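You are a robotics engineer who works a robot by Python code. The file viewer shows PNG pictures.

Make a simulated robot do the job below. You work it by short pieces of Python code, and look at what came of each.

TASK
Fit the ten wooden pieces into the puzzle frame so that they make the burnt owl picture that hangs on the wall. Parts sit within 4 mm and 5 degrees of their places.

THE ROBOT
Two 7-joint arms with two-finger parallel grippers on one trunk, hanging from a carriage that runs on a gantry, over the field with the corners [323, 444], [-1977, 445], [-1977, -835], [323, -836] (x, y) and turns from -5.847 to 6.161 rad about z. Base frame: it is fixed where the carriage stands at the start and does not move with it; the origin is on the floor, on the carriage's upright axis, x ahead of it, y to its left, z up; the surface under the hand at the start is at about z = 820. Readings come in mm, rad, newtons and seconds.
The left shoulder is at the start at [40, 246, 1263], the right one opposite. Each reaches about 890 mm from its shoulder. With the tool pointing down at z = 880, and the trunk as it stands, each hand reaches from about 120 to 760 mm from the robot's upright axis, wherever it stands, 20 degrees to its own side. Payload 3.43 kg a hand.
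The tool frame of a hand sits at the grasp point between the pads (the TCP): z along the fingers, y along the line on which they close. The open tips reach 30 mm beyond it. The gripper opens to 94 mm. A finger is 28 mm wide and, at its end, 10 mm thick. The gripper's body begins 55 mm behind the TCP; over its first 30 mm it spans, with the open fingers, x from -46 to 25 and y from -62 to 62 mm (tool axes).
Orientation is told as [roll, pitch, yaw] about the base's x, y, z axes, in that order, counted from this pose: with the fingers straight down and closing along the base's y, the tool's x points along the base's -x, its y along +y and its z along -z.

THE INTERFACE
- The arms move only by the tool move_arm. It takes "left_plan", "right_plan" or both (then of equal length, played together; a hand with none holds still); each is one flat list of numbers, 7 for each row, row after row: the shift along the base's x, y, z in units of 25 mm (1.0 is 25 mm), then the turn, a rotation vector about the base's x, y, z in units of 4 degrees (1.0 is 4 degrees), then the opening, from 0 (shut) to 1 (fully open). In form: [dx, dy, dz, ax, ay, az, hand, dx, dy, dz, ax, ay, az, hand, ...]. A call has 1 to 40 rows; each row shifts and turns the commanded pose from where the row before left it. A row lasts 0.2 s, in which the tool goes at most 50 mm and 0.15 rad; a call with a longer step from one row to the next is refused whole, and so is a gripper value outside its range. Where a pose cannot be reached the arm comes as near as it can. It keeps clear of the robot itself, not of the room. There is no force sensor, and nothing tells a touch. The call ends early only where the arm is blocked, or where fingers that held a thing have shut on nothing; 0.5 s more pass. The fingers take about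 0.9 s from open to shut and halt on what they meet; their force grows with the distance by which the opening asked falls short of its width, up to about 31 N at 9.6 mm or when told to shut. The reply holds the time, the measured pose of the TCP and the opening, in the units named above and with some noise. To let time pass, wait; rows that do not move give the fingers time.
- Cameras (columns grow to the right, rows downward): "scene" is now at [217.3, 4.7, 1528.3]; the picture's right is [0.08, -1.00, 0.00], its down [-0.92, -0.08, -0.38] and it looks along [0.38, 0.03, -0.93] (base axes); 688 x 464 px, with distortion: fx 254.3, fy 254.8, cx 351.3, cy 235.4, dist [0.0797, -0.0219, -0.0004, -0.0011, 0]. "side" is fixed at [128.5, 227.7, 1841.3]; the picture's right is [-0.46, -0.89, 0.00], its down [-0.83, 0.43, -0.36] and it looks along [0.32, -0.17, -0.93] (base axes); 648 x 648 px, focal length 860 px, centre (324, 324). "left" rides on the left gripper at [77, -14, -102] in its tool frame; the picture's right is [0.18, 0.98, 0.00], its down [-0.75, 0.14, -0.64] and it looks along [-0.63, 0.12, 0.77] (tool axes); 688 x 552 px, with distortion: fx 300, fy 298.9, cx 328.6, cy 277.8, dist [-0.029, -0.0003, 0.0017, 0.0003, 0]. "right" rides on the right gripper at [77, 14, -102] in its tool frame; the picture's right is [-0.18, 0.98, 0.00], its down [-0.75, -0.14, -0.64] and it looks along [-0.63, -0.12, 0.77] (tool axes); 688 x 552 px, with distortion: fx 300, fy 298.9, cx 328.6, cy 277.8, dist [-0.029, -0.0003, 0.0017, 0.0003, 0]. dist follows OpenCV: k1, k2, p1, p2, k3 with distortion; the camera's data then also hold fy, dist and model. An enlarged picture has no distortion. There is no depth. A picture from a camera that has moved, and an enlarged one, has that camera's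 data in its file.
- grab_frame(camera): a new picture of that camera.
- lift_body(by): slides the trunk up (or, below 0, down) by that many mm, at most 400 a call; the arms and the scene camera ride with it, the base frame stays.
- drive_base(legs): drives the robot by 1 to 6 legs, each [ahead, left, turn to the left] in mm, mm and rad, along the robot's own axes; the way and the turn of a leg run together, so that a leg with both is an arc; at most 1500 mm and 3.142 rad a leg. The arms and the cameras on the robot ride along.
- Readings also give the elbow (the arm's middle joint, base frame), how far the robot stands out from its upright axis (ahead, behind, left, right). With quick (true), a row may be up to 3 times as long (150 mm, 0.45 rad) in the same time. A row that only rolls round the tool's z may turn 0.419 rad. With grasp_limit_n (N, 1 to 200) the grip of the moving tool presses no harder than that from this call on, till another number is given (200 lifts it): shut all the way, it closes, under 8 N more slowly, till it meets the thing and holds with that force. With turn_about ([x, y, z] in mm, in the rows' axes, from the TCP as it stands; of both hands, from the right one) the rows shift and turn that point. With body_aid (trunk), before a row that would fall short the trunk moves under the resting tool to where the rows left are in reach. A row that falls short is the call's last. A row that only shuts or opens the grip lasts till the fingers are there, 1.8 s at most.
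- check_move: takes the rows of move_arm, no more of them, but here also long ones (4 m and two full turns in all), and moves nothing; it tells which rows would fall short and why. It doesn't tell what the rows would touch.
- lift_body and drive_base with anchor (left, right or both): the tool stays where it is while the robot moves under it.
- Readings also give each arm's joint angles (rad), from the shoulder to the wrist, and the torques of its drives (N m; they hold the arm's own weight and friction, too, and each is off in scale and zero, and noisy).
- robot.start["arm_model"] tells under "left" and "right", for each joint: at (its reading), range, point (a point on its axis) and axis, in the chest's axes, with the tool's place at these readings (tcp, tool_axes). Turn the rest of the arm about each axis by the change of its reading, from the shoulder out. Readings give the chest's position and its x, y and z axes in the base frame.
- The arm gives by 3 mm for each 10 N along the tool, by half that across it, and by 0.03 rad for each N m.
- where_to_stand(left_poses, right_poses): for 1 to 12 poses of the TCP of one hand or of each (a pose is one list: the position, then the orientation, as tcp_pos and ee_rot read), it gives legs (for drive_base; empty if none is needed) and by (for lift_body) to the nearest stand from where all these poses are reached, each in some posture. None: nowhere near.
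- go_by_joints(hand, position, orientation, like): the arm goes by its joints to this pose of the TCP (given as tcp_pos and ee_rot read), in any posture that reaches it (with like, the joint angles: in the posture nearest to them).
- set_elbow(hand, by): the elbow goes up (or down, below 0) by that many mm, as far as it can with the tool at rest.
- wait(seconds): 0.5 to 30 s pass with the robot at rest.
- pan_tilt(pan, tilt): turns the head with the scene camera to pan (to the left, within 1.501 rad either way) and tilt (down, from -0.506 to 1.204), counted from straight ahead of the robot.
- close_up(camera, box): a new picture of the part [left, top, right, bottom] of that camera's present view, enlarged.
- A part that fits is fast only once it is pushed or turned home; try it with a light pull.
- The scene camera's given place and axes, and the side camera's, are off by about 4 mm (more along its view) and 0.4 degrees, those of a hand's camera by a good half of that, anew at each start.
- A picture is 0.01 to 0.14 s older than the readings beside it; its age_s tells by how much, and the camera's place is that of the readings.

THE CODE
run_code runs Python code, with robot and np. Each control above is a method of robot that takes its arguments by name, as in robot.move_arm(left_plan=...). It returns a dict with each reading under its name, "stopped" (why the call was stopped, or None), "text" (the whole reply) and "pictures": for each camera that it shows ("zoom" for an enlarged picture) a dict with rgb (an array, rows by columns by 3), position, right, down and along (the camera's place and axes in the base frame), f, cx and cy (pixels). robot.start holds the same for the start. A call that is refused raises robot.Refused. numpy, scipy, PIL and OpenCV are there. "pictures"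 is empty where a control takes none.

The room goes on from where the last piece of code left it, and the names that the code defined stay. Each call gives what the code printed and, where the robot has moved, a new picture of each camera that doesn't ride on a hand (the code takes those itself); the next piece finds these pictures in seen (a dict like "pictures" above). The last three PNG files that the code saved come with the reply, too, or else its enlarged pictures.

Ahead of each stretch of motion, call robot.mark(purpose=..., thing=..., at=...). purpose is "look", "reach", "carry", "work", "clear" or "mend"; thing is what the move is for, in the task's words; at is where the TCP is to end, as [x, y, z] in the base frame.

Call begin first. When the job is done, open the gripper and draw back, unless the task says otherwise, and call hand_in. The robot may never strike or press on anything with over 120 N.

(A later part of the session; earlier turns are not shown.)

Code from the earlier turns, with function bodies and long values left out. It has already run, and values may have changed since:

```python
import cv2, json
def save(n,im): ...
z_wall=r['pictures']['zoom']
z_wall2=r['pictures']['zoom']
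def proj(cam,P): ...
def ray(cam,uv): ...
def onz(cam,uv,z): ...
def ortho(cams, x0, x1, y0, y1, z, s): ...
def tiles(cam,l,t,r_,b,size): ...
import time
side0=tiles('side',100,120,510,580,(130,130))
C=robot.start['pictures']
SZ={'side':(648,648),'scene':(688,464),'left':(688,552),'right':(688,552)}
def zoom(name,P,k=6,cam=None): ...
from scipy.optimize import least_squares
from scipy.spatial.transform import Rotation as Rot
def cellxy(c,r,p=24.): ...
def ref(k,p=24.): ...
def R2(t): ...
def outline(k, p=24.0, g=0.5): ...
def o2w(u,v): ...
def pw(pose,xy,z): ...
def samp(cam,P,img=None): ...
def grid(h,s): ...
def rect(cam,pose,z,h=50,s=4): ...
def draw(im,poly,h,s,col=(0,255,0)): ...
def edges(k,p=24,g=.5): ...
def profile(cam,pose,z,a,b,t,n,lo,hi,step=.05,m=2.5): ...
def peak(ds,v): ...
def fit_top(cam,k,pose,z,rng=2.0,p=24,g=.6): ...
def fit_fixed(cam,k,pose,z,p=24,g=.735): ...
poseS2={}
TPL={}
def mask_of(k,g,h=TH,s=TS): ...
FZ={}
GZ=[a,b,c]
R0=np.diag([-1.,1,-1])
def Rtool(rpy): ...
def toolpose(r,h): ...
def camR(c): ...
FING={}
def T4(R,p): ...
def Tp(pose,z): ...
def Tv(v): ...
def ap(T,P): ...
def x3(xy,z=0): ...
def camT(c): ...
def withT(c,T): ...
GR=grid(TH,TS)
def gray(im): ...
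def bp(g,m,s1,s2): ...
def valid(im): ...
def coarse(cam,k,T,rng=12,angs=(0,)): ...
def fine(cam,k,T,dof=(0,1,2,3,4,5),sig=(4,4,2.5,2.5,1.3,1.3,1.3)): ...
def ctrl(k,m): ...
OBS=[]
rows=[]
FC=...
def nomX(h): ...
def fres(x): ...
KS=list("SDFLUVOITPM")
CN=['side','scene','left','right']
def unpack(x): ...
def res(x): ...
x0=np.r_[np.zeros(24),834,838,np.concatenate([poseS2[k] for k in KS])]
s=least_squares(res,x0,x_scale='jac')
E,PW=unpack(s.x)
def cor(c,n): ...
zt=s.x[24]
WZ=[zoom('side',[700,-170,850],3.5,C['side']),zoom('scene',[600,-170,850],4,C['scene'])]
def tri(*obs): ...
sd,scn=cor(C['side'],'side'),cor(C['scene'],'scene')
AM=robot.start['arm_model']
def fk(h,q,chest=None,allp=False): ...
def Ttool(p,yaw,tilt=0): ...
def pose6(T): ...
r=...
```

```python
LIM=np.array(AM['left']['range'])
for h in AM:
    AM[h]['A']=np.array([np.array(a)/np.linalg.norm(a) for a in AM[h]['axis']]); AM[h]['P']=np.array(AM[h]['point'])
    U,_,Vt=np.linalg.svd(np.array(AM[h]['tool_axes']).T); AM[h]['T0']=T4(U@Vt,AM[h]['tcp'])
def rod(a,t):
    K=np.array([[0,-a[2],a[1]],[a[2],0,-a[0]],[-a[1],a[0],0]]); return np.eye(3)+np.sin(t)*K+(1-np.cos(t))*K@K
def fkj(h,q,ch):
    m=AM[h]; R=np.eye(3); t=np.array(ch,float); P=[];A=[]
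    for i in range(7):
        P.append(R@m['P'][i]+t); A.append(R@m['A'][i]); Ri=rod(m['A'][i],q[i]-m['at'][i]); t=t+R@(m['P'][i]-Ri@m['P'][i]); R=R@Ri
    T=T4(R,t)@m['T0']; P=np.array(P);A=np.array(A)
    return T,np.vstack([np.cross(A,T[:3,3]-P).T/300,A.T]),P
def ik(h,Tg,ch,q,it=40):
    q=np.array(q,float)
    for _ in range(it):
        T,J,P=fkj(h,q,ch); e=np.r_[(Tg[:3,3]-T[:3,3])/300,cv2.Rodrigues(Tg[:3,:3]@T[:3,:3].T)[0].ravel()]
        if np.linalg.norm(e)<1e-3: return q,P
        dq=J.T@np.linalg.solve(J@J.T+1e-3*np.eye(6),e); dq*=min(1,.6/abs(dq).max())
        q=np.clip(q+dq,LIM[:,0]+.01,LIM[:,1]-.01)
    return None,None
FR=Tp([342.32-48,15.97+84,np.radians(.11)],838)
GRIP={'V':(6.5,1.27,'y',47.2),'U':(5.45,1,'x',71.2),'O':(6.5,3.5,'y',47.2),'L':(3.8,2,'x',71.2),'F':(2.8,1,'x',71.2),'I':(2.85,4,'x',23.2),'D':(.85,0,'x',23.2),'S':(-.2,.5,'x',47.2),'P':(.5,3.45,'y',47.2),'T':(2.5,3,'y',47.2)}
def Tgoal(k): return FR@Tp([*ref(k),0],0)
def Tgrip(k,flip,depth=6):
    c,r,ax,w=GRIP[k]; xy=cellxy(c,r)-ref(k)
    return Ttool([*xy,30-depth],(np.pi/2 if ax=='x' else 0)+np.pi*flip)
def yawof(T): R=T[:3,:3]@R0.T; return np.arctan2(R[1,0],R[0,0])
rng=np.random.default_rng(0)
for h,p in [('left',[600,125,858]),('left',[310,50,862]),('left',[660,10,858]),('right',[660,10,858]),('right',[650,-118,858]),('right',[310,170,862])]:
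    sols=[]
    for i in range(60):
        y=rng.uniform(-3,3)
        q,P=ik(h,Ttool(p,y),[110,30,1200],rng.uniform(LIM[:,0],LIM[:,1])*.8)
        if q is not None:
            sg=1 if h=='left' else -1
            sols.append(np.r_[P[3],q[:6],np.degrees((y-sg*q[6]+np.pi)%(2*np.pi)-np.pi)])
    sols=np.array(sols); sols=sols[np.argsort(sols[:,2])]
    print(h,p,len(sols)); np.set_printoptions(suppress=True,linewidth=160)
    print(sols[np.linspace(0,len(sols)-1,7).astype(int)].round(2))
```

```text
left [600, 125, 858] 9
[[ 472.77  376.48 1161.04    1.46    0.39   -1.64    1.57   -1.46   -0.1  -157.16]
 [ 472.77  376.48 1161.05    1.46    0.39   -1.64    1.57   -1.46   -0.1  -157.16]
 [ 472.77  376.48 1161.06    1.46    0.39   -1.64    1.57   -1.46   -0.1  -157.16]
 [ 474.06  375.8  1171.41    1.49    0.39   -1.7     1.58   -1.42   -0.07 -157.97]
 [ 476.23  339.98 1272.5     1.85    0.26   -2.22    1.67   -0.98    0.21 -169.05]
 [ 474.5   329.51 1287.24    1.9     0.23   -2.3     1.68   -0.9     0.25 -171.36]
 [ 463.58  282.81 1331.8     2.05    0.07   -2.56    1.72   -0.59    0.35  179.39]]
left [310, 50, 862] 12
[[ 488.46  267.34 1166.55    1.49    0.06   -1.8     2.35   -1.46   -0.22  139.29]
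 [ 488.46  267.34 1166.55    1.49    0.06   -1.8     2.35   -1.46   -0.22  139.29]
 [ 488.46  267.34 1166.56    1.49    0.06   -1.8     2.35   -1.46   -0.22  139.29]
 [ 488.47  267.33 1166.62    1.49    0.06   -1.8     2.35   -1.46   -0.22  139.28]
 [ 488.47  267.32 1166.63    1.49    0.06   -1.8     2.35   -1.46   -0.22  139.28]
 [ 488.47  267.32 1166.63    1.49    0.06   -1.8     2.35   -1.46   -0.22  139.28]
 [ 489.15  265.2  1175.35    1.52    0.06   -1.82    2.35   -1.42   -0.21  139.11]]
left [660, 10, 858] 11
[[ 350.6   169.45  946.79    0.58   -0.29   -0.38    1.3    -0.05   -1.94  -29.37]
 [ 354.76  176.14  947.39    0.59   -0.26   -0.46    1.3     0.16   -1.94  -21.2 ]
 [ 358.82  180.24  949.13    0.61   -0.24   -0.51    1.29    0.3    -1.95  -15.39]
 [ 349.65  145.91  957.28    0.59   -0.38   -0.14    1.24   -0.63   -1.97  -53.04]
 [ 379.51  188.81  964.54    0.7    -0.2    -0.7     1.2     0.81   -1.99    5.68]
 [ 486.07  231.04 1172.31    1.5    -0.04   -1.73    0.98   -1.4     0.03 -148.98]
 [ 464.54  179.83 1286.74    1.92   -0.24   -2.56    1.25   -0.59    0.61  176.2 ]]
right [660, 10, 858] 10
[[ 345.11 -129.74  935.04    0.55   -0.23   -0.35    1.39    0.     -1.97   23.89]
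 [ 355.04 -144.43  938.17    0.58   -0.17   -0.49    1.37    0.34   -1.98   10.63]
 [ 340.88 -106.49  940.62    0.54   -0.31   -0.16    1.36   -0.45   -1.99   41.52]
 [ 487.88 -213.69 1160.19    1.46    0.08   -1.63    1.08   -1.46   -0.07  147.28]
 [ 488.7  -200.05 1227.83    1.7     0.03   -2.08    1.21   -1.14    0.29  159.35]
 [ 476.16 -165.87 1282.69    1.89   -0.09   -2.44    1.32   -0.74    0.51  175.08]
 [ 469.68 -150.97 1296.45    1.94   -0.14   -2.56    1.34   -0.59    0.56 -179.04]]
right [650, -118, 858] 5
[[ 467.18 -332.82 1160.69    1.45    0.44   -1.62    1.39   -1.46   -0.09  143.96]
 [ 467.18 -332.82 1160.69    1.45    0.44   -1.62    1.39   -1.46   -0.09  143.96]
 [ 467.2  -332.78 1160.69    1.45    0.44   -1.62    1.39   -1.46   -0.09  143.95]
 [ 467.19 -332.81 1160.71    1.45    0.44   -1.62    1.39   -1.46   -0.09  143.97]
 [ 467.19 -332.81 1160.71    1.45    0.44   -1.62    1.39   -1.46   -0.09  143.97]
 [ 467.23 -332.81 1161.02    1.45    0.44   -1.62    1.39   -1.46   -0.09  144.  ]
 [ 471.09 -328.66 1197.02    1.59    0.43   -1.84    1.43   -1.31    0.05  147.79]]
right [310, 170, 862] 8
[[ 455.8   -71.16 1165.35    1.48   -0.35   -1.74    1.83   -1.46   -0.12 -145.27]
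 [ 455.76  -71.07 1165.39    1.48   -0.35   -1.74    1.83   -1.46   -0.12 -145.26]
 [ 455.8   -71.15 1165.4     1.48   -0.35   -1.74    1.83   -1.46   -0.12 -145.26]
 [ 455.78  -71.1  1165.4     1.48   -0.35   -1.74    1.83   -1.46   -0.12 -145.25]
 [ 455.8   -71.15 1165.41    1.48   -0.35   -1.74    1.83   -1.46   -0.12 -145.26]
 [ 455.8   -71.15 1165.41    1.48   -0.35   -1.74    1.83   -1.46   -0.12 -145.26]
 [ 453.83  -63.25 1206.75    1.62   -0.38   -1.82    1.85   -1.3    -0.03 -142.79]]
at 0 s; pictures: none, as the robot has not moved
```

```python
GRIP['S']=(1,2.2,'y',23.2)
ORDER=list("VUOLFIDSPT")
def deadrange(h,p,ch):
    out=[]; q=np.array([1.9,.2,-2.3,1.6,-.9,.25,0.]); Tg=Ttool(p,0)
    for q3 in np.arange(-2.55,-1.2,.15):
        q[2]=q3; ok=False
        for _ in range(25):
            T,J,P=fkj(h,q,ch); e=np.r_[(Tg[:3,3]-T[:3,3])/300,np.cross(T[:3,2],[0,0,-1])[:2]]
            if np.linalg.norm(e)<2e-3: ok=True;break
            id_=[0,1,3,4,5]; Jr=J[:5][:,id_]; dq=np.linalg.solve(Jr.T@Jr+1e-3*np.eye(5),Jr.T@e); q[id_]+=dq*min(1,.4/abs(dq).max())
        if ok and np.all(q>LIM[:,0]) and np.all(q<LIM[:,1]): out.append((np.degrees((yawof(T))%(2*np.pi)-np.pi),q[3]))
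        if not ok: q=np.array([1.9,.2,-2.3,1.6,-.9,.25,0.])
    if not out: return None
    o=np.array(out); return int(o[:,0].min()),int(o[:,0].max()),round(float(o[:,1].mean()),1)
for k in ORDER: print(k,(PW[k]@Tgrip(k,0))[:3,3].round(),np.degrees(yawof(PW[k]@Tgrip(k,0))).round(),(Tgoal(k)@Tgrip(k,0))[:3,3].round(),np.degrees(yawof(Tgoal(k)@Tgrip(k,0))).round())
for ch in [(50,-230,1263),(50,-230,1200),(80,-260,1230),(100,-230,1263),(30,-200,1180)]:
    print(ch)
    print('  pick',{k:deadrange('left',(PW[k]@Tgrip(k,0))[:3,3],ch) for k in ORDER})
    print('  place',{k:deadrange('left',(Tgoal(k)@Tgrip(k,0))[:3,3],ch) for k in ORDER})
```

```text
V [604. 129. 856.] 1.0 [312.  28. 862.] 0.0
U [410. 167. 856.] 17.0 [318.  53. 862.] 90.0
O [377. 299. 856.] 22.0 [258.  28. 862.] 0.0
L [535.  -8. 856.] 134.0 [294.  93. 862.] 90.0
F [329. -62. 856.] 30.0 [318. 117. 862.] 90.0
I [561. 275. 856.] 106.0 [246. 115. 862.] 90.0
D [425. -12. 856.] 156.0 [342. 164. 862.] 90.0
S [660.  47. 856.] -117.0 [289. 160. 862.] 0.0
P [ 649. -119.  856.] -16.0 [259. 172. 862.] 0.0
T [515. 156. 856.] 154.0 [270. 124. 862.] 0.0
(50, -230, 1263)
  pick {'V': (42, 69, 1.3), 'U': (47, 54, 2.0), 'O': (74, 76, 1.8), 'L': (19, 40, 1.7), 'F': (-7, 1, 2.3), 'I': (62, 85, 1.2), 'D': (11, 24, 2.0), 'S': (35, 71, 1.0), 'P': (17, 58, 0.9), 'T': (44, 60, 1.6)}
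  place {'V': (13, 18, 2.4), 'U': (20, 25, 2.4), 'O': (13, 13, 2.5), 'L': (31, 34, 2.4), 'F': (38, 41, 2.3), 'I': (41, 42, 2.5), 'D': (48, 51, 2.2), 'S': (51, 51, 2.3), 'P': (55, 57, 2.4), 'T': (42, 43, 2.4)}
(50, -230, 1200)
  pick {'V': (42, 61, 1.4), 'U': (45, 49, 2.1), 'O': (73, 74, 1.9), 'L': (17, 33, 1.8), 'F': (-12, -7, 2.4), 'I': (64, 80, 1.3), 'D': (8, 17, 2.2), 'S': (35, 61, 1.1), 'P': (14, 46, 1.1), 'T': (44, 55, 1.7)}
  place {'V': None, 'U': (15, 16, 2.5), 'O': None, 'L': None, 'F': (32, 34, 2.4), 'I': None, 'D': (45, 45, 2.3), 'S': (45, 45, 2.5), 'P': (49, 50, 2.5), 'T': None}
(80, -260, 1230)
  pick {'V': (45, 64, 1.4), 'U': (53, 56, 2.1), 'O': (79, 84, 1.9), 'L': (21, 36, 1.8), 'F': (-6, -2, 2.5), 'I': (68, 85, 1.3), 'D': (14, 21, 2.2), 'S': (36, 62, 1.2), 'P': (14, 42, 1.3), 'T': (49, 60, 1.8)}
  place {'V': None, 'U': (25, 27, 2.5), 'O': None, 'L': None, 'F': (44, 44, 2.4), 'I': None, 'D': (54, 56, 2.3), 'S': (56, 58, 2.4), 'P': (61, 64, 2.4), 'T': (50, 50, 2.5)}
(100, -230, 1263)
  pick {'V': (40, 61, 1.5), 'U': (49, 52, 2.1), 'O': (75, 80, 1.9), 'L': (16, 33, 1.8), 'F': (-14, -7, 2.4), 'I': (63, 79, 1.4), 'D': (8, 17, 2.2), 'S': (31, 60, 1.3), 'P': (10, 42, 1.3), 'T': (44, 56, 1.8)}
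  place {'V': (12, 13, 2.5), 'U': (19, 22, 2.5), 'O': None, 'L': (34, 35, 2.5), 'F': (40, 41, 2.4), 'I': None, 'D': (51, 51, 2.3), 'S': (54, 56, 2.4), 'P': (60, 63, 2.5), 'T': None}
(30, -200, 1180)
  pick {'V': (39, 59, 1.3), 'U': (38, 43, 2.1), 'O': (67, 67, 1.9), 'L': (14, 32, 1.7), 'F': (-16, -9, 2.4), 'I': (60, 75, 1.3), 'D': (3, 13, 2.1), 'S': (33, 62, 1.0), 'P': (15, 51, 0.9), 'T': (39, 51, 1.7)}
  place {'V': (0, 2, 2.5), 'U': (7, 9, 2.5), 'O': None, 'L': None, 'F': (24, 25, 2.5), 'I': None, 'D': (36, 38, 2.3), 'S': (35, 35, 2.5), 'P': None, 'T': None}
at 0 s; pictures: none, as the robot has not moved
```

```python
FLIP={'V':0,'U':1,'O':1,'L':0,'F':1,'I':1,'D':1,'S':1,'P':0,'T':1}
def uyaw(T):
    y=np.degrees(yawof(T)); return y-360 if y>40 else y
def emu(off,ks):
    p=np.array(robot.start['left_tcp_pos']); y=0; rows=[]; names=[]
    for k in ks:
        for nm,T in (('pick',PW[k]@Tgrip(k,FLIP[k])),('place',Tgoal(k)@Tgrip(k,FLIP[k]))):
            for dz in (40,0,40):
                q=T[:3,3]-off+[0,0,dz]; yy=uyaw(T)
                rows+=list((q-p)/25)+[0,0,(yy-y)/4,1]; p,y=q,yy; names.append(f'{k}{nm}{dz}')
    r=robot.check_move(left_plan=[float(v) for v in rows]); return r
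for off in ([20,-230,0],[0,-230,0]):
    for ks in ('VUOL','LFID','DSPT'):
        r=emu(np.array(off),ks); print(off,ks,r['text'])
```

```text
[20, -230, 0] VUOL left hand would fall short: row 16, 18 (row 16: joint 4, 5 at its end (1 is at the shoulder); short by 13.0 mm and 0.017 rad; another posture of the arm reaches the last pose; with body_aid the robot looks for a place from which the rows are in reach)
[20, -230, 0] LFID every row is in reach
[20, -230, 0] DSPT every row is in reach
[0, -230, 0] VUOL every row is in reach
[0, -230, 0] LFID every row is in reach
[0, -230, 0] DSPT every row is in reach
at 0 s; pictures: scene, side
```

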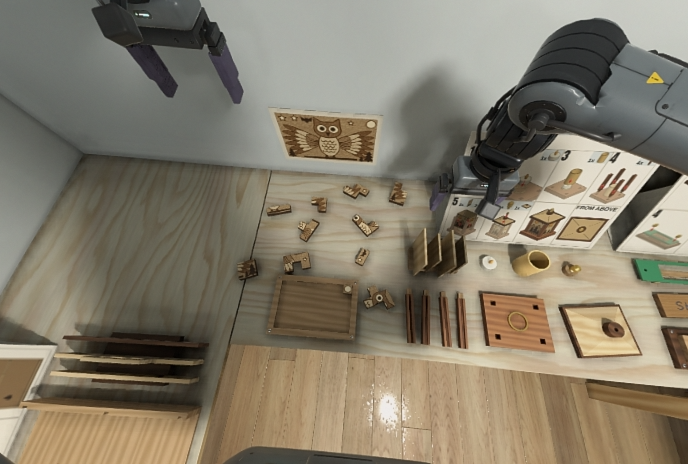

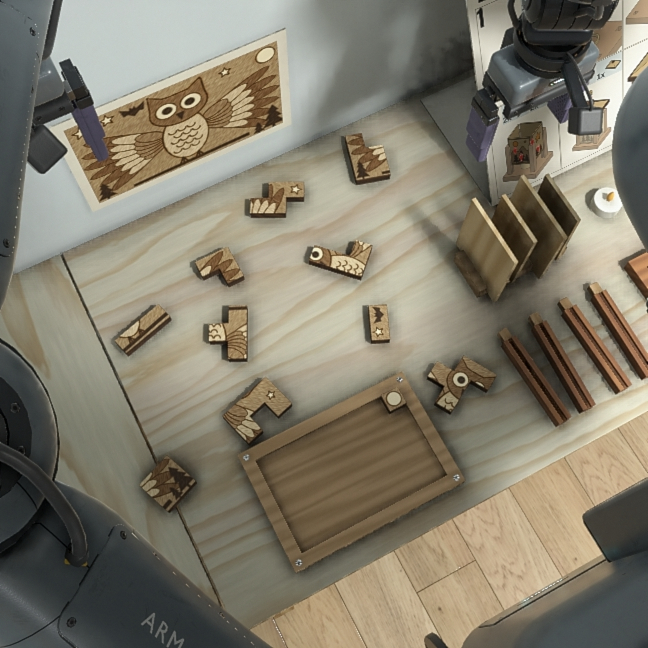

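```python
robot.mark(purpose='reach',thing='wooden piece with the right wing tips',at=[604,129,856])
r=robot.drive_base(legs=[[0,-230,0]]); print(r['text'])
LOG=[(robot.start,{a:b for a,b in C['left'].items() if a!='rgb'})]
def nocam(c): return {a:b for a,b in c.items() if a!='rgb'}
def look(name,items,view=None,rng=8,minz=.85,verbose=True,angs=(0,),dof=(0,1,2,5),span=115):
    # items: {k:(T in corrected world, epoch)}
    base=robot.grab_frame(camera=name)['pictures'][name]; cb=cor(base,name); out={}
    for k,(T,ep) in items.items():
        P=T[:3,3]; dist=(P-cb['position'])@cb['along']; u,v=proj(cb,P); W,Hh=SZ[name]
        if dist<50 or not(10<u<W-10 and 5<v<Hh-10): continue
        if name in('left','right') and v>345: continue
        kk=float(np.clip(Hh/(cb['f']*span/dist),1.2,6.5))
        z=zoom(name,P,kk,cb); cz=cor(z,name)
        sc,T1=coarse(cz,k,T,rng,angs); T1,cc,m=fine(cz,k,T1,dof=dof); pts=ctrl(k,m)
        if verbose: print(name,k,'cc',round(sc,2),round(cc,3),T1[:3,3].round(2),np.degrees(np.arctan2(T1[1,0],T1[0,0])).round(2),len(pts))
        if cc>minz and len(pts)>=3:
            out[k]=dict(T=T1,cam=z,cc=cc,n=len(pts),pts=x3(pts),uv=proj(cz,ap(T1,x3(pts))))
            if view: OBS.append(dict(k=k,ep=ep,name=name,cam=nocam(z),pts=x3(pts),uv=out[k]['uv'],view=view))
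    return base,out
loose={k:(PW[k],0) for k in KS}
b,o=look('left',loose,'left1'); LOG.append((r,nocam(b)))
b2,o=look('scene',loose,'scene1')
p,R=toolpose(r,'left'); print(R.T@(b['position']-p)); print((R.T@camR(b)).T.round(4))
save('a.png',b['rgb'])
```

```text
time_s: 1.6
left_tcp_pos: [565.4, 29.0, 1250.4]
left_ee_rot: [0.001, -0.002, -0.003]
left_opening: 93.9
left_joint angles: [2.403, 0.349, -2.372, 1.25, -1.461, 0.857, 2.194]
left_joint torques: [22.32, 0.3, 4.66, -5.41, -0.28, -0.08, 0.11]
left_elbow: [277.0, 108.6, 1488.2]
right_tcp_pos: [498.7, -439.9, 1072.2]
right_ee_rot: [0.0, 0.0, -0.002]
right_opening: 93.9
right_joint angles: [1.934, 0.646, -1.855, 1.749, -1.459, 0.274, 2.648]
right_joint torques: [21.57, -0.79, 6.17, 3.21, 0.05, 0.24, 0.32]
right_elbow: [311.9, -659.5, 1356.9]
trunk travel left (down, up): [-576.0, 205.0]
robot x, y, heading: [-0.4, -231.5, -0.002]
stands out: [619.0, 94.0, 425.0, 504.0]
chest position: [0.2, -233.2, 1263.2]
chest axes: [[1.0, -0.0017, 0.0], [0.0017, 1.0, -0.0013], [0.0, 0.0013, 1.0]]
head pan, tilt: [0.082, 1.185]
left S cc 0.9 0.998 [655.3   16.18 830.45] -117.09 16
left L cc 0.96 0.998 [536.24 -20.55 830.39] 43.78 16
left V cc 0.87 0.998 [600.75 124.7  829.54] 0.89 12
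left I cc 0.94 0.999 [566.63 248.29 830.53] 16.2 12
left T cc 0.91 0.999 [510.53 150.26 829.89] 153.98 16
left P cc 0.93 0.999 [ 653.93 -118.52  829.29] -15.65 20
scene S cc 0.9 0.994 [657.1   16.65 831.45] -117.11 16
scene D cc 0.85 0.997 [438.55 -17.87 832.09] 66.21 8
scene F cc 0.91 0.999 [326.58 -68.49 832.63] -59.99 20
scene L cc 0.94 0.998 [537.96 -19.95 831.62] 43.71 16
scene U cc 0.85 0.998 [410.35 167.87 831.99] -73.41 20
scene V cc 0.82 0.992 [602.79 125.51 830.82] 0.85 12
scene O cc 0.96 0.997 [376.69 299.39 831.92] 21.9 16
scene I cc 0.95 0.995 [568.75 249.21 831.2 ] 16.18 12
scene T cc 0.91 0.998 [512.06 150.6  831.79] 153.91 16
scene P cc 0.94 0.995 [ 655.75 -117.74  830.97] -15.68 20
scene M cc 0.85 0.999 [342.05  17.14 837.63] 0.14 4
[  79.04918486  -16.63725874 -100.57498692]
[[ 0.1861  0.9824  0.0012]
 [-0.7552  0.1438 -0.6395]
 [-0.6286  0.1181  0.7687]]
at 2 s; pictures: scene, side, a.png
```

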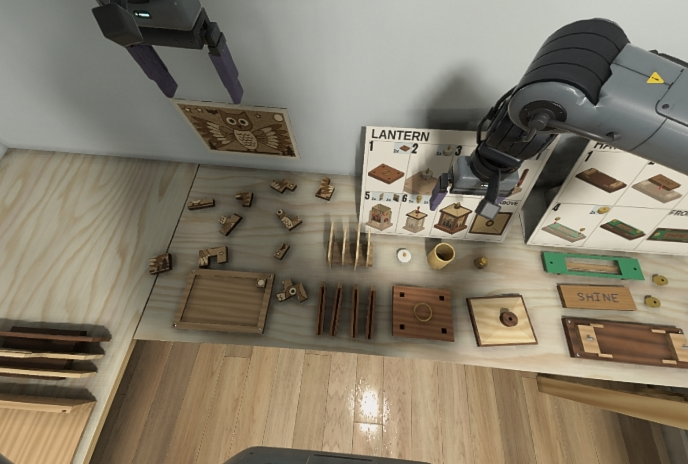

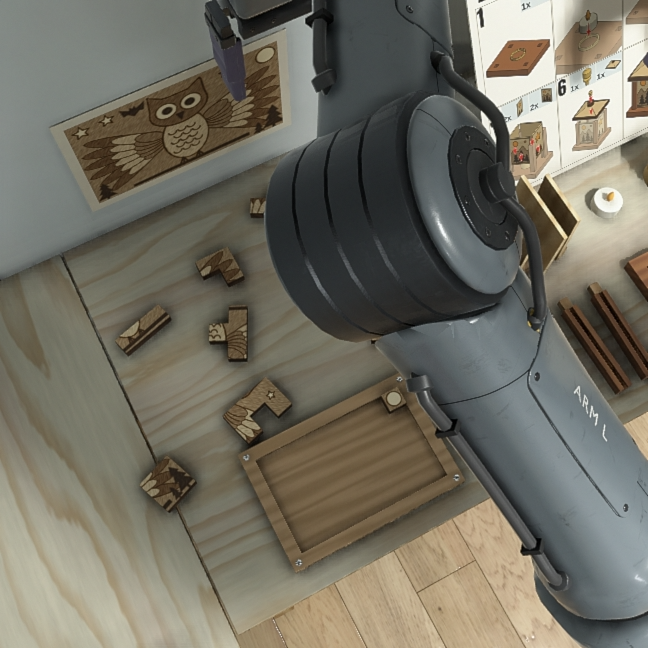

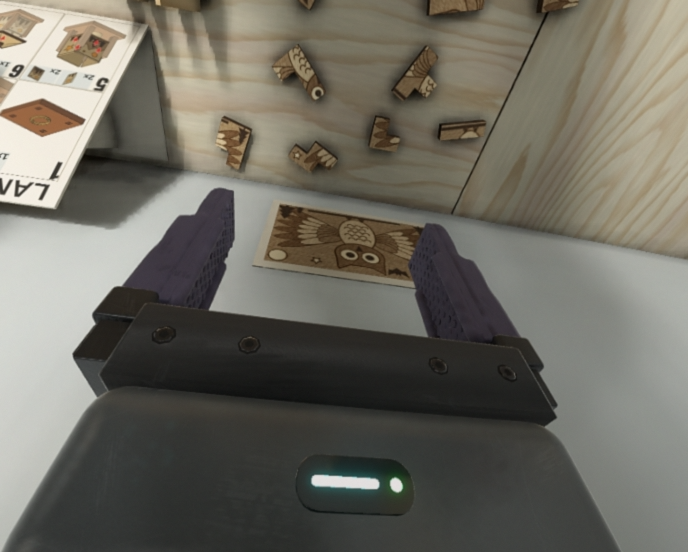

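```python
def rows_for(pts,rot,op0,op1,rwin=(0,1),owin=(0.1,.8),vmax=45,acc=14,rad=25,vend=3):
    # pts: relative via points starting after origin; rot: total rotation vector (rad)
    pts=[np.zeros(3)]+[np.array(p,float) for p in pts]; dense=[pts[0]]
    for i in range(1,len(pts)):
        if i<len(pts)-1:
            a,b,c=pts[i-1],pts[i],pts[i+1]; la,lc=np.linalg.norm(b-a),np.linalg.norm(c-b)
            p0=b+(a-b)/max(la,1e-9)*min(rad,la*.5); p2=b+(c-b)/max(lc,1e-9)*min(rad,lc*.5)
            dense+=list(np.linspace(dense[-1],p0,60)[1:])+[(1-t)**2*p0+2*t*(1-t)*b+t*t*p2 for t in np.linspace(0,1,30)[1:]]
        else: dense+=list(np.linspace(dense[-1],pts[i],120)[1:])
    D=np.array(dense); s=np.r_[0,np.cumsum(np.linalg.norm(np.diff(D,axis=0),axis=1)+1e-9)]; u=s/s[-1]
    rot=np.array(rot,float); fr=np.clip((u-rwin[0])/(rwin[1]-rwin[0]),0,1)
    dm=np.maximum(np.diff(s),np.diff(fr)*np.linalg.norm(rot)/.143*vmax); m=np.r_[0,np.cumsum(dm)]
    mm=(m[1:]+m[:-1])/2; v=np.minimum(vmax,np.sqrt(vend**2+2*acc*np.minimum(mm,m[-1]-mm)))
    t=np.r_[0,np.cumsum(dm/v)]; n=max(1,int(np.ceil(t[-1]))); tt=np.linspace(0,t[-1],n+1)
    Pn=np.stack([np.interp(tt,t,D[:,i]) for i in range(3)],1); Fn=np.interp(tt,t,fr); Un=np.interp(tt,t,u)
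    rows=[]
    for i in range(n):
        op=op1 if Un[i+1]>=owin[0] else op0
        rows.append(np.r_[(Pn[i+1]-Pn[i])/25,np.degrees(rot*(Fn[i+1]-Fn[i]))/4,op/94])
    return rows
OP=94.; CMD=Ttool([564.9,28.6,1250.9],0.0); HIST=[]
def send(rows,**kw):
    global OP,CMD,LAST
    assert len(rows)<=40,len(rows)
    r=robot.move_arm(left_plan=[float(v) for row in rows for v in row],**kw)
    for row in rows:
        CMD=T4(Rot.from_rotvec(np.radians(np.array(row[3:6])*4)).as_matrix()@CMD[:3,:3],CMD[:3,3]+np.array(row[:3])*25)
    OP=rows[-1][6]*94; LAST=r
    print('rows',len(rows),'stopped',r['stopped'],'tcp',r['left_tcp_pos'],r['left_ee_rot'],'open',r['left_opening'],'cmd',np.round(pose6(CMD),3),'q',r['left_joint angles'],'chest',r['chest position'])
    return r
XL=nomX('left')@Tv(np.array([-.3838,-1.1996,-.5898,-.0028,-.0002,.0022]))
Tg=PW['V']@Tgrip('V',0)
d=Tg[:3,3]+[0,0,36]-CMD[:3,3]
rows=rows_for([d*[1,1,.8],d],[0,0,yawof(Tg)],94,66,rad=60,owin=(.3,1))
print(robot.check_move(left_plan=[float(v) for row in rows for v in row])['text'])
r=send(rows)
b,o=look('left',loose,'left2'); LOG.append((r,nocam(b)))
b2,o2=look('scene',loose,'scene2',verbose=False)
p,R=toolpose(r,'left'); print(R.T@(b['position']-p)); print((R.T@camR(b)).T.round(4))
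save('a.png',b['rgb']); print(r['pictures'].keys())
```

```text
every row is in reach
rows 12 stopped None tcp [605.4, 129.1, 891.5] [-0.001, 0.002, 0.014] open 66.0 cmd [604.278 128.724 891.966   0.      0.      0.014] q [1.625, 0.572, -2.149, 1.031, -1.112, 0.311, 2.107] chest [-0.2, -230.4, 1267.9]
left S cc 0.86 0.998 [657.72  15.65 830.72] -117.14 14
left V cc 0.22 0.114 [607.62 132.77 828.69] -1.46 12
left I cc 0.95 0.999 [569.24 248.03 830.5 ] 16.15 12
left T cc 0.65 0.999 [513.01 149.87 830.55] 153.9 11
[  76.72116214  -15.2310865  -100.8315788 ]
[[ 0.1841  0.9829  0.0002]
 [-0.7539  0.1413 -0.6418]
 [-0.6308  0.118   0.7669]]
dict_keys([])
at 5 s; pictures: scene, side, a.png
```

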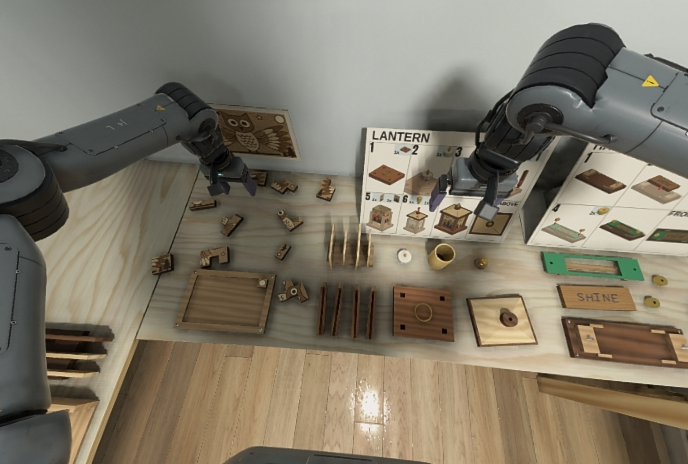

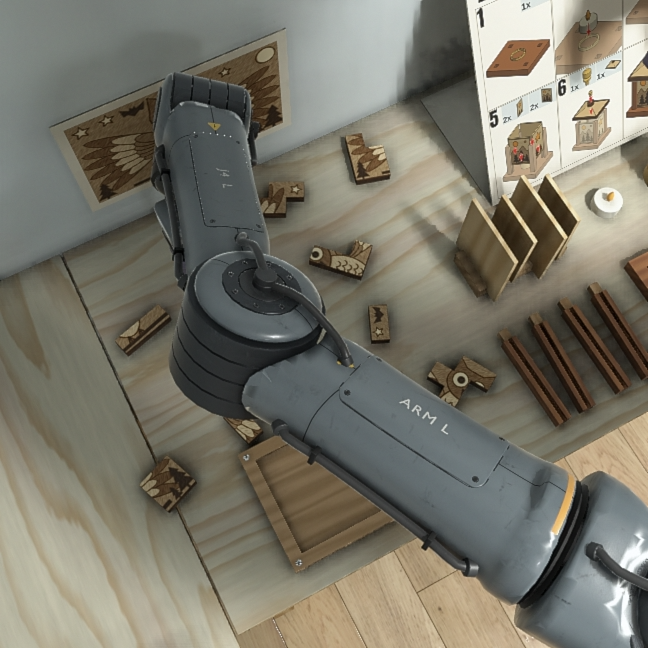

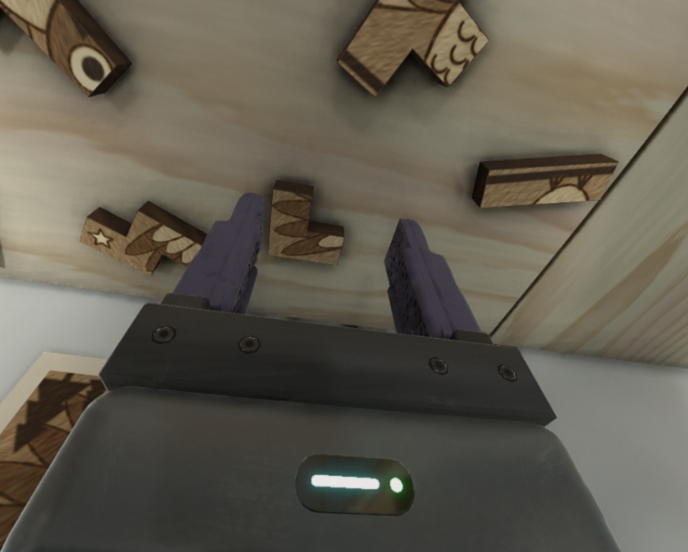

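```python
b,o=look('left',{'V':loose['V']},None)
z=zoom('left',PW['V'][:3,3],3,cor(b,'left')); save('a.png',np.hstack([z['rgb'][:500],samp(cor(z,'left'),ap(PW['V'],x3(GR))),TPL['V']]))
T,J,P=fkj('left',r['left_joint angles'],r['chest position']); print(P.round(),T[:3,3],J[3:].T.round(2))
w1=zoom('side',P[4]*.5+P[5]*.5,3,cor(C['side'],'side')); w2=zoom('scene',P[6],3.5,cor(b2,'scene'))
for n,w,nm in (('b',w1,'side'),('c',w2,'scene')):
    im=(255*(w['rgb']/255.)**.6).astype(np.uint8).copy()
    for p in list(P[3:])+[T[:3,3]]: cv2.circle(im,tuple(int(v) for v in proj(cor(w,nm),p)),4,(255,0,0),-1)
    save(n+'.png',im)
```

```text
left V cc 0.22 0.095 [607.19 132.64 829.69] -1.81 12
[[  40.  -57. 1268.]
 [  40.   16. 1268.]
 [ 125.   71. 1273.]
 [ 339.  177. 1267.]
 [ 593.  111. 1157.]
 [ 605.  132. 1082.]
 [ 605.  132. 1027.]] [604.73775417 132.13648493 892.2978916 ] [[ 0.   -1.    0.  ]
 [-0.05  0.    1.  ]
 [-0.84 -0.54 -0.05]
 [-0.25  0.46 -0.85]
 [-0.47 -0.83 -0.31]
 [-0.87  0.5   0.  ]
 [ 0.   -0.    1.  ]]
at 5 s; pictures: a.png, b.png, c.png
```

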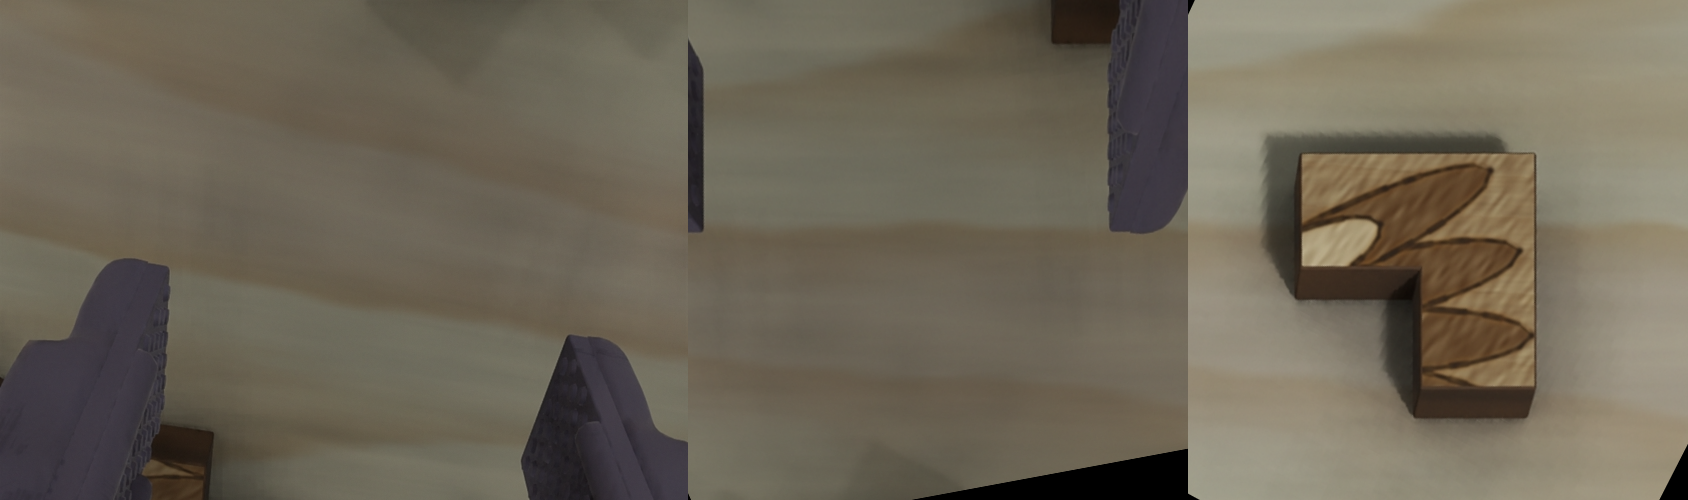

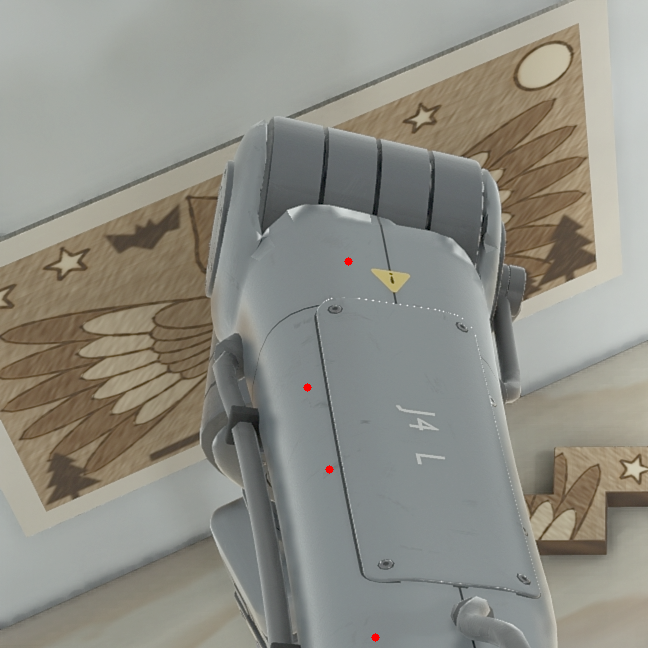

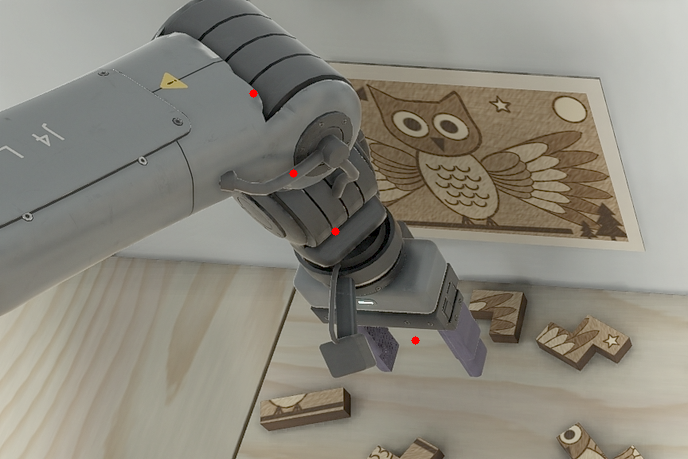

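```python
q=onz(cor(b,'left'),(300,235),831)[0]; print(q)
b,o=look('left',{'V':(Tp([q[0],q[1],0],831),1)},'left2',rng=20,angs=range(-20,21,4))
if 'V' in o: loose['V']=(o['V']['T'],1)
b2,o2=look('scene',loose,None)
for k in o2: print(k,(o2[k]['T'][:3,3]-PW[k][:3,3]).round(2))
print(np.round(rows,2)); print(r['text'])
save('a.png',o['V']['cam']['rgb'])
```

```text
[629.79764065 114.38240947 831.        ]
left V cc 0.27 0.113 [626.18 127.24 832.24] -11.41 12
scene S cc 0.9 0.994 [657.18  16.51 831.49] -117.11 16
scene D cc 0.87 0.997 [438.62 -18.06 832.11] 66.21 8
scene F cc 0.93 0.999 [326.65 -68.65 832.63] -59.99 20
scene L cc 0.94 0.998 [537.8  -20.17 831.82] 43.7 16
scene U cc 0.85 0.998 [410.47 167.73 831.89] -73.42 20
scene V cc 0.13 0.082 [603.75 130.22 833.8 ] -0.41 11
scene O cc 0.96 0.998 [376.88 299.21 831.79] 21.89 16
scene I cc 0.95 0.995 [568.72 249.04 831.09] 16.19 12
scene T cc 0.92 0.998 [512.12 150.42 831.89] 153.91 16
scene P cc 0.94 0.995 [ 655.28 -118.02  831.63] -15.68 20
scene M cc 0.85 0.999 [342.22  17.09 837.37] 0.13 4
S [-0.26  0.33 -0.48]
D [-0.67  0.15  0.14]
F [-0.76  0.02  0.66]
L [-0.57  0.26 -0.14]
U [-0.42  0.02 -0.08]
O [-0.48  0.01 -0.18]
I [-0.23  0.56 -0.87]
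T [-0.62  0.05 -0.08]
P [-0.37  0.22 -0.34]
M [-0.1   1.13 -2.33]
[[ 0.05  0.13 -0.38  0.    0.    0.01  1.  ]
 [ 0.11  0.28 -0.82  0.    0.    0.01  1.  ]
 [ 0.17  0.44 -1.27  0.    0.    0.02  1.  ]
 [ 0.21  0.54 -1.55  0.    0.    0.02  1.  ]
 [ 0.21  0.54 -1.56  0.    0.    0.02  0.7 ]
 [ 0.21  0.54 -1.56  0.    0.    0.02  0.7 ]
 [ 0.21  0.54 -1.56  0.    0.    0.02  0.7 ]
 [ 0.2   0.52 -1.57  0.    0.    0.02  0.7 ]
 [ 0.14  0.37 -1.6   0.    0.    0.02  0.7 ]
 [ 0.03  0.09 -1.3   0.    0.    0.02  0.7 ]
 [ 0.    0.   -0.83  0.    0.    0.01  0.7 ]
 [ 0.    0.   -0.35  0.    0.    0.    0.7 ]]
time_s: 4.4
left_tcp_pos: [605.4, 129.1, 891.5]
left_ee_rot: [-0.001, 0.002, 0.014]
left_opening: 66.0
left_joint angles: [1.625, 0.572, -2.149, 1.031, -1.112, 0.311, 2.107]
left_joint torques: [24.7, 0.35, 6.1, -1.9, -0.08, 0.04, 0.14]
left_elbow: [342.4, 175.4, 1265.8]
right_tcp_pos: [498.3, -438.4, 1070.7]
right_ee_rot: [0.0, 0.0, -0.002]
right_opening: 93.9
right_joint angles: [1.929, 0.646, -1.859, 1.751, -1.454, 0.267, 2.649]
right_joint torques: [22.63, 0.38, 5.87, 3.2, -0.11, 0.23, 0.29]
right_elbow: [313.3, -655.5, 1358.2]
left joints allow a turn about the tool's z of: [5.236, -1.047]
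trunk travel left (down, up): [-576.0, 205.0]
robot x, y, heading: [-0.4, -231.3, -0.002]
stands out: [658.0, 94.0, 487.0, 503.0]
chest position: [-0.2, -230.4, 1267.9]
chest axes: [[1.0, -0.0017, 0.0], [0.0017, 1.0, 0.0001], [0.0, -0.0001, 1.0]]
head pan, tilt: [0.082, 1.185]
Traceback (most recent call last):
  File "code21", line 8, in <module>
    save('a.png',o['V']['cam']['rgb'])
                 ~^^^^^
KeyError: 'V'
at 5 s; pictures: 174_zoom.png, 175_zoom.png, 176_zoom.png
```

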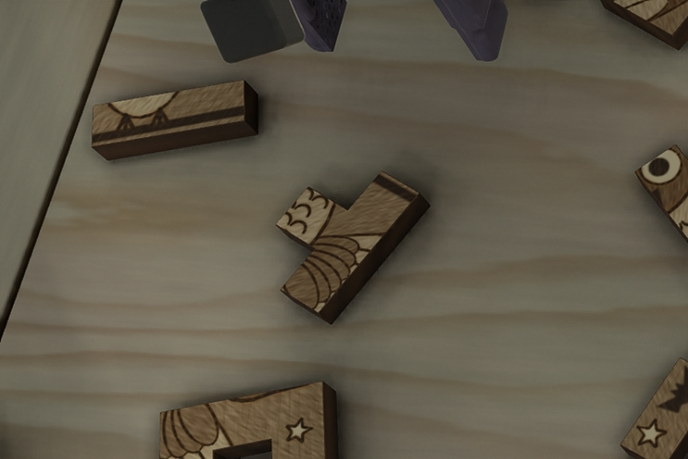

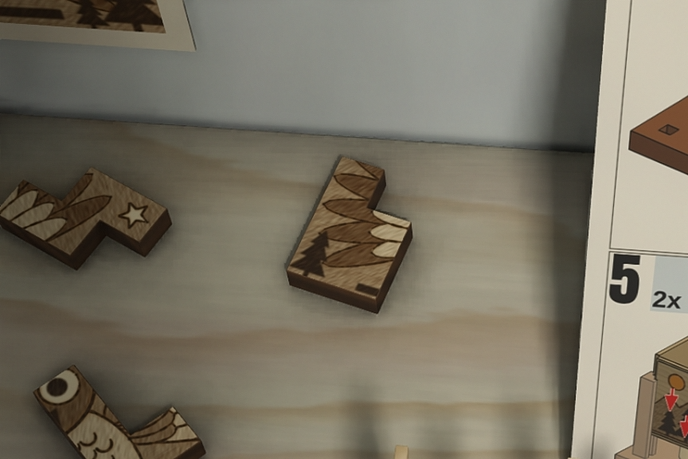

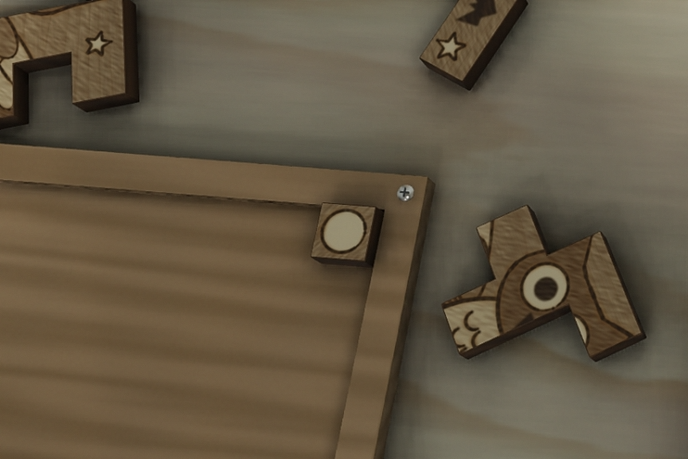

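```python
q=onz(cor(w2,'scene'),(497,312),831)[0]; print(q)
for i in range(2):
    b,o=look('left',{'V':(Tp([q[0],q[1],0],831),1)},None,rng=20,angs=range(-30,31,5))
    b2,o2=look('scene',{'V':(Tp([q[0],q[1],0],831),1)},None,rng=20,angs=range(-30,31,5))
    time.sleep(1.5)
save('a.png',b['rgb']); save('b.png',zoom('scene',q,5,cor(b2,'scene'))['rgb'])
print(robot.grab_frame(camera='left')['text'])
```

```text
[678.99382774  99.73942023 831.        ]
left V cc 0.75 0.997 [683.14  98.53 830.28] 1.05 8
scene V cc 0.81 0.988 [682.56  99.28 831.51] 1.2 12
left V cc 0.75 0.997 [683.14  98.53 830.28] 1.05 8
scene V cc 0.81 0.988 [682.55  99.27 831.53] 1.2 12
taken
at 5 s; pictures: a.png, b.png
```

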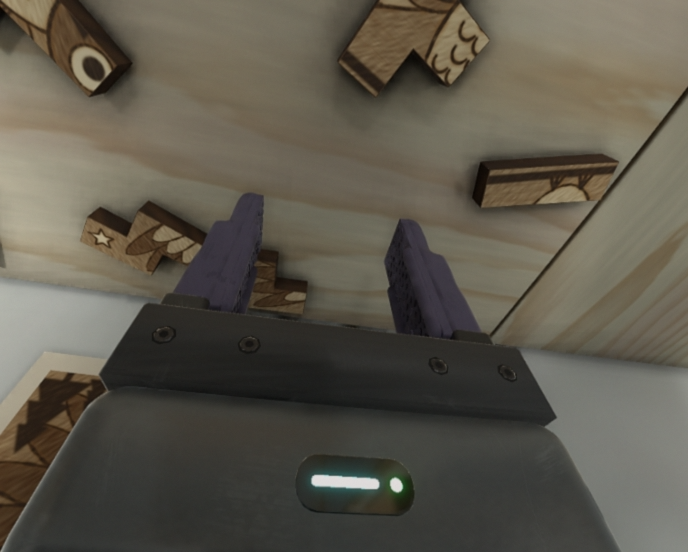

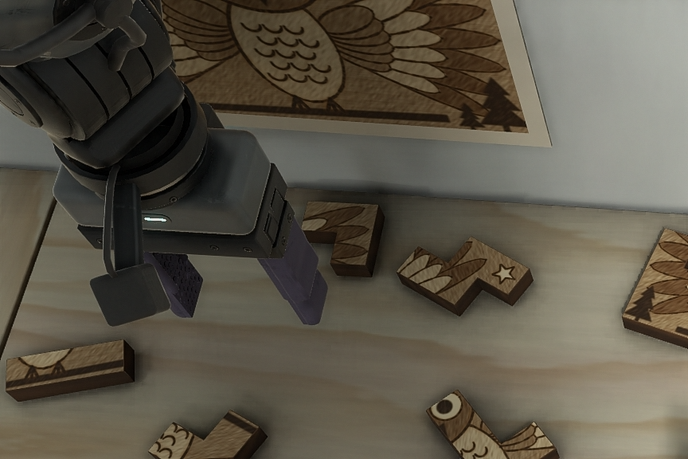

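```python
def cyl(c,a,r,h0,h1,n=24):
    u=np.cross(a,[.3,.5,.8]); u/=np.linalg.norm(u); v=np.cross(a,u); t=np.linspace(0,2*np.pi,n)
    return [c+a*h+r*(np.outer(np.cos(t),u)+np.outer(np.sin(t),v)) for h in (h0,(h0+h1)/2,h1)]
def box(T,x,y,z): return [ap(T,[[x[0],y[0],zz],[x[1],y[0],zz],[x[1],y[1],zz],[x[0],y[1],zz],[x[0],y[0],zz]]) for zz in z]
def shapes(h,q,ch):
    T,J,P=fkj(h,q,ch); A=J[3:].T; sy=-1 if h=='left' else 1
    return {'j5':cyl(P[4],A[4],41,-46,46),'j6':cyl(P[5],A[5],38,-46,46),'j7':cyl(P[6],np.array(T[:3,2]),40,0,25),
      'body':box(T,(-25,25),(-47,47),(-60,-110)),'bump':box(T,(-46,-25),(-20,20),(-75,-110)),'cam':box(T,(65,105),(14*sy-18,14*sy+18),(-90,-125))}
def overlay(c,sh):
    im=(255*(c['rgb']/255.)**.6).astype(np.uint8).copy()
    for i,(k,L) in enumerate(sh.items()):
        for l in L: cv2.polylines(im,[proj(c,l).round().astype(np.int32)],False,[(255,0,0),(0,255,0),(0,0,255),(255,255,0),(255,0,255),(0,255,255)][i],1,cv2.LINE_AA)
    return im
shL=shapes('left',LAST['left_joint angles'],np.array(LAST['chest position'])+[0,-3,0]); shR=shapes('right',robot.start['right_joint angles'],robot.start['chest position'])
def pad(im,H=648): return np.vstack([im,np.zeros((H-len(im),im.shape[1],3),np.uint8)])
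save('a.png',np.hstack([overlay(cor(w1,'side'),shL),pad(overlay(cor(w2,'scene'),shL))]))
save('b.png',np.hstack([overlay(cor(GZ[0],'side'),shR),pad(overlay(cor(GZ[2],'scene'),shR))]))
```

```text
at 5 s; pictures: a.png, b.png
```

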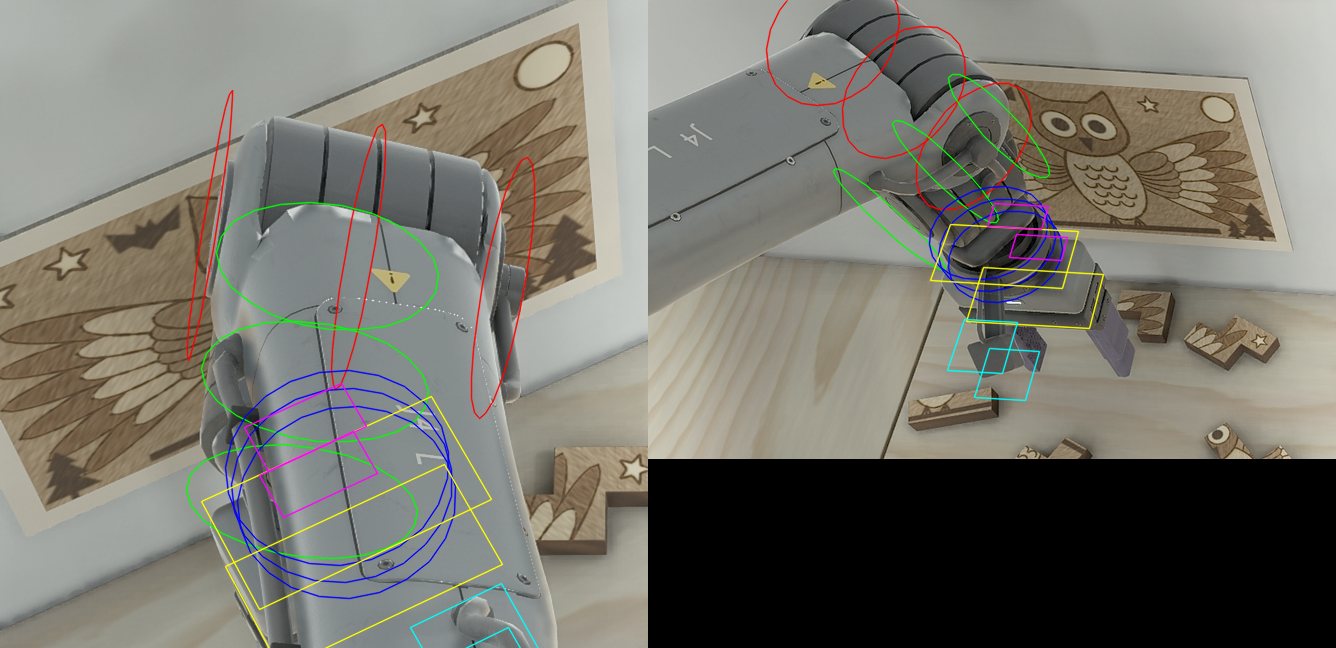

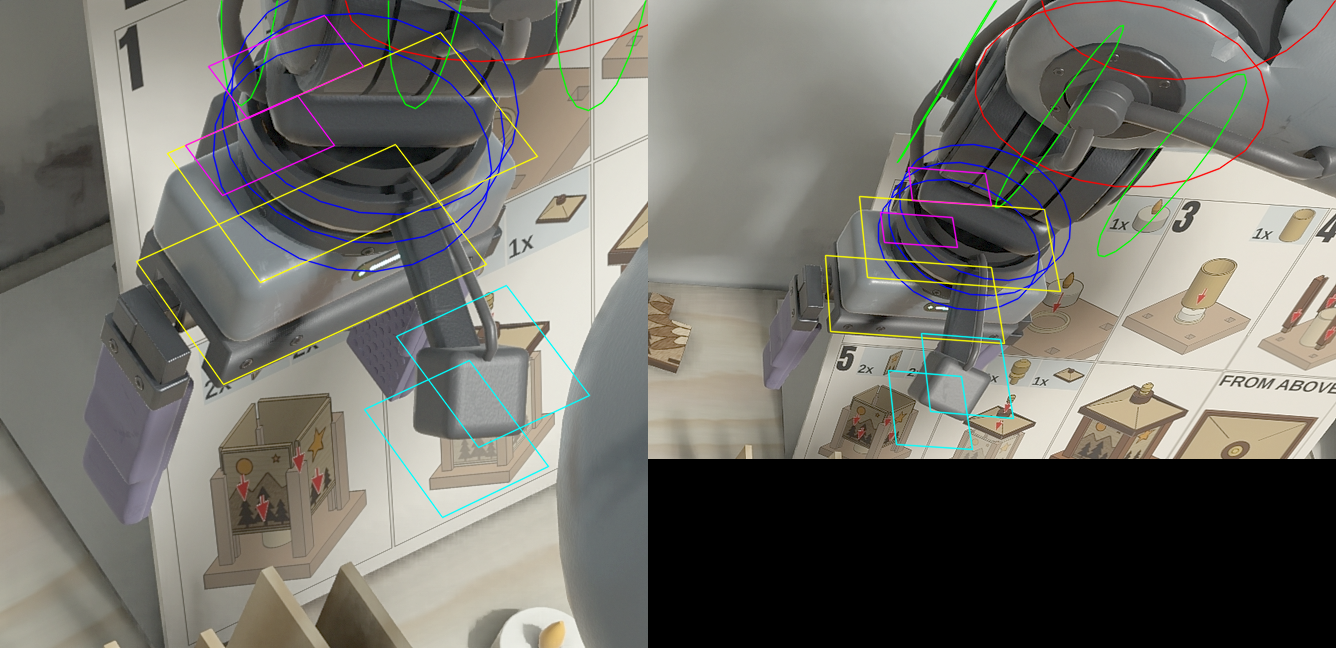

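```python
loose['V']=(Tp([682.9,99.0,np.radians(1.08)],PW['V'][2,3]),1)
ims=[]
for nm,P in {'TL':[352,196,830],'TR':[348,12,830],'BL':[234,196,830],'BR':[234,4,830]}.items():
    FZ[nm,'scene2']=zoom('scene',P,7,cor(b2,'scene'))
    im=rect(cor(FZ[nm,'scene2'],'scene'),np.r_[P[:2],0],830,35,8); ims.append(255*(im/255*1.8).clip(0,1)**.8)
save('a.png',np.vstack([np.hstack(ims[:2]),np.hstack(ims[2:])]))
import matplotlib
```

```text
Traceback (most recent call last):
  File "code24", line 8, in <module>
    import matplotlib
ModuleNotFoundError: No module named 'matplotlib'
at 5 s; pictures: a.png
```

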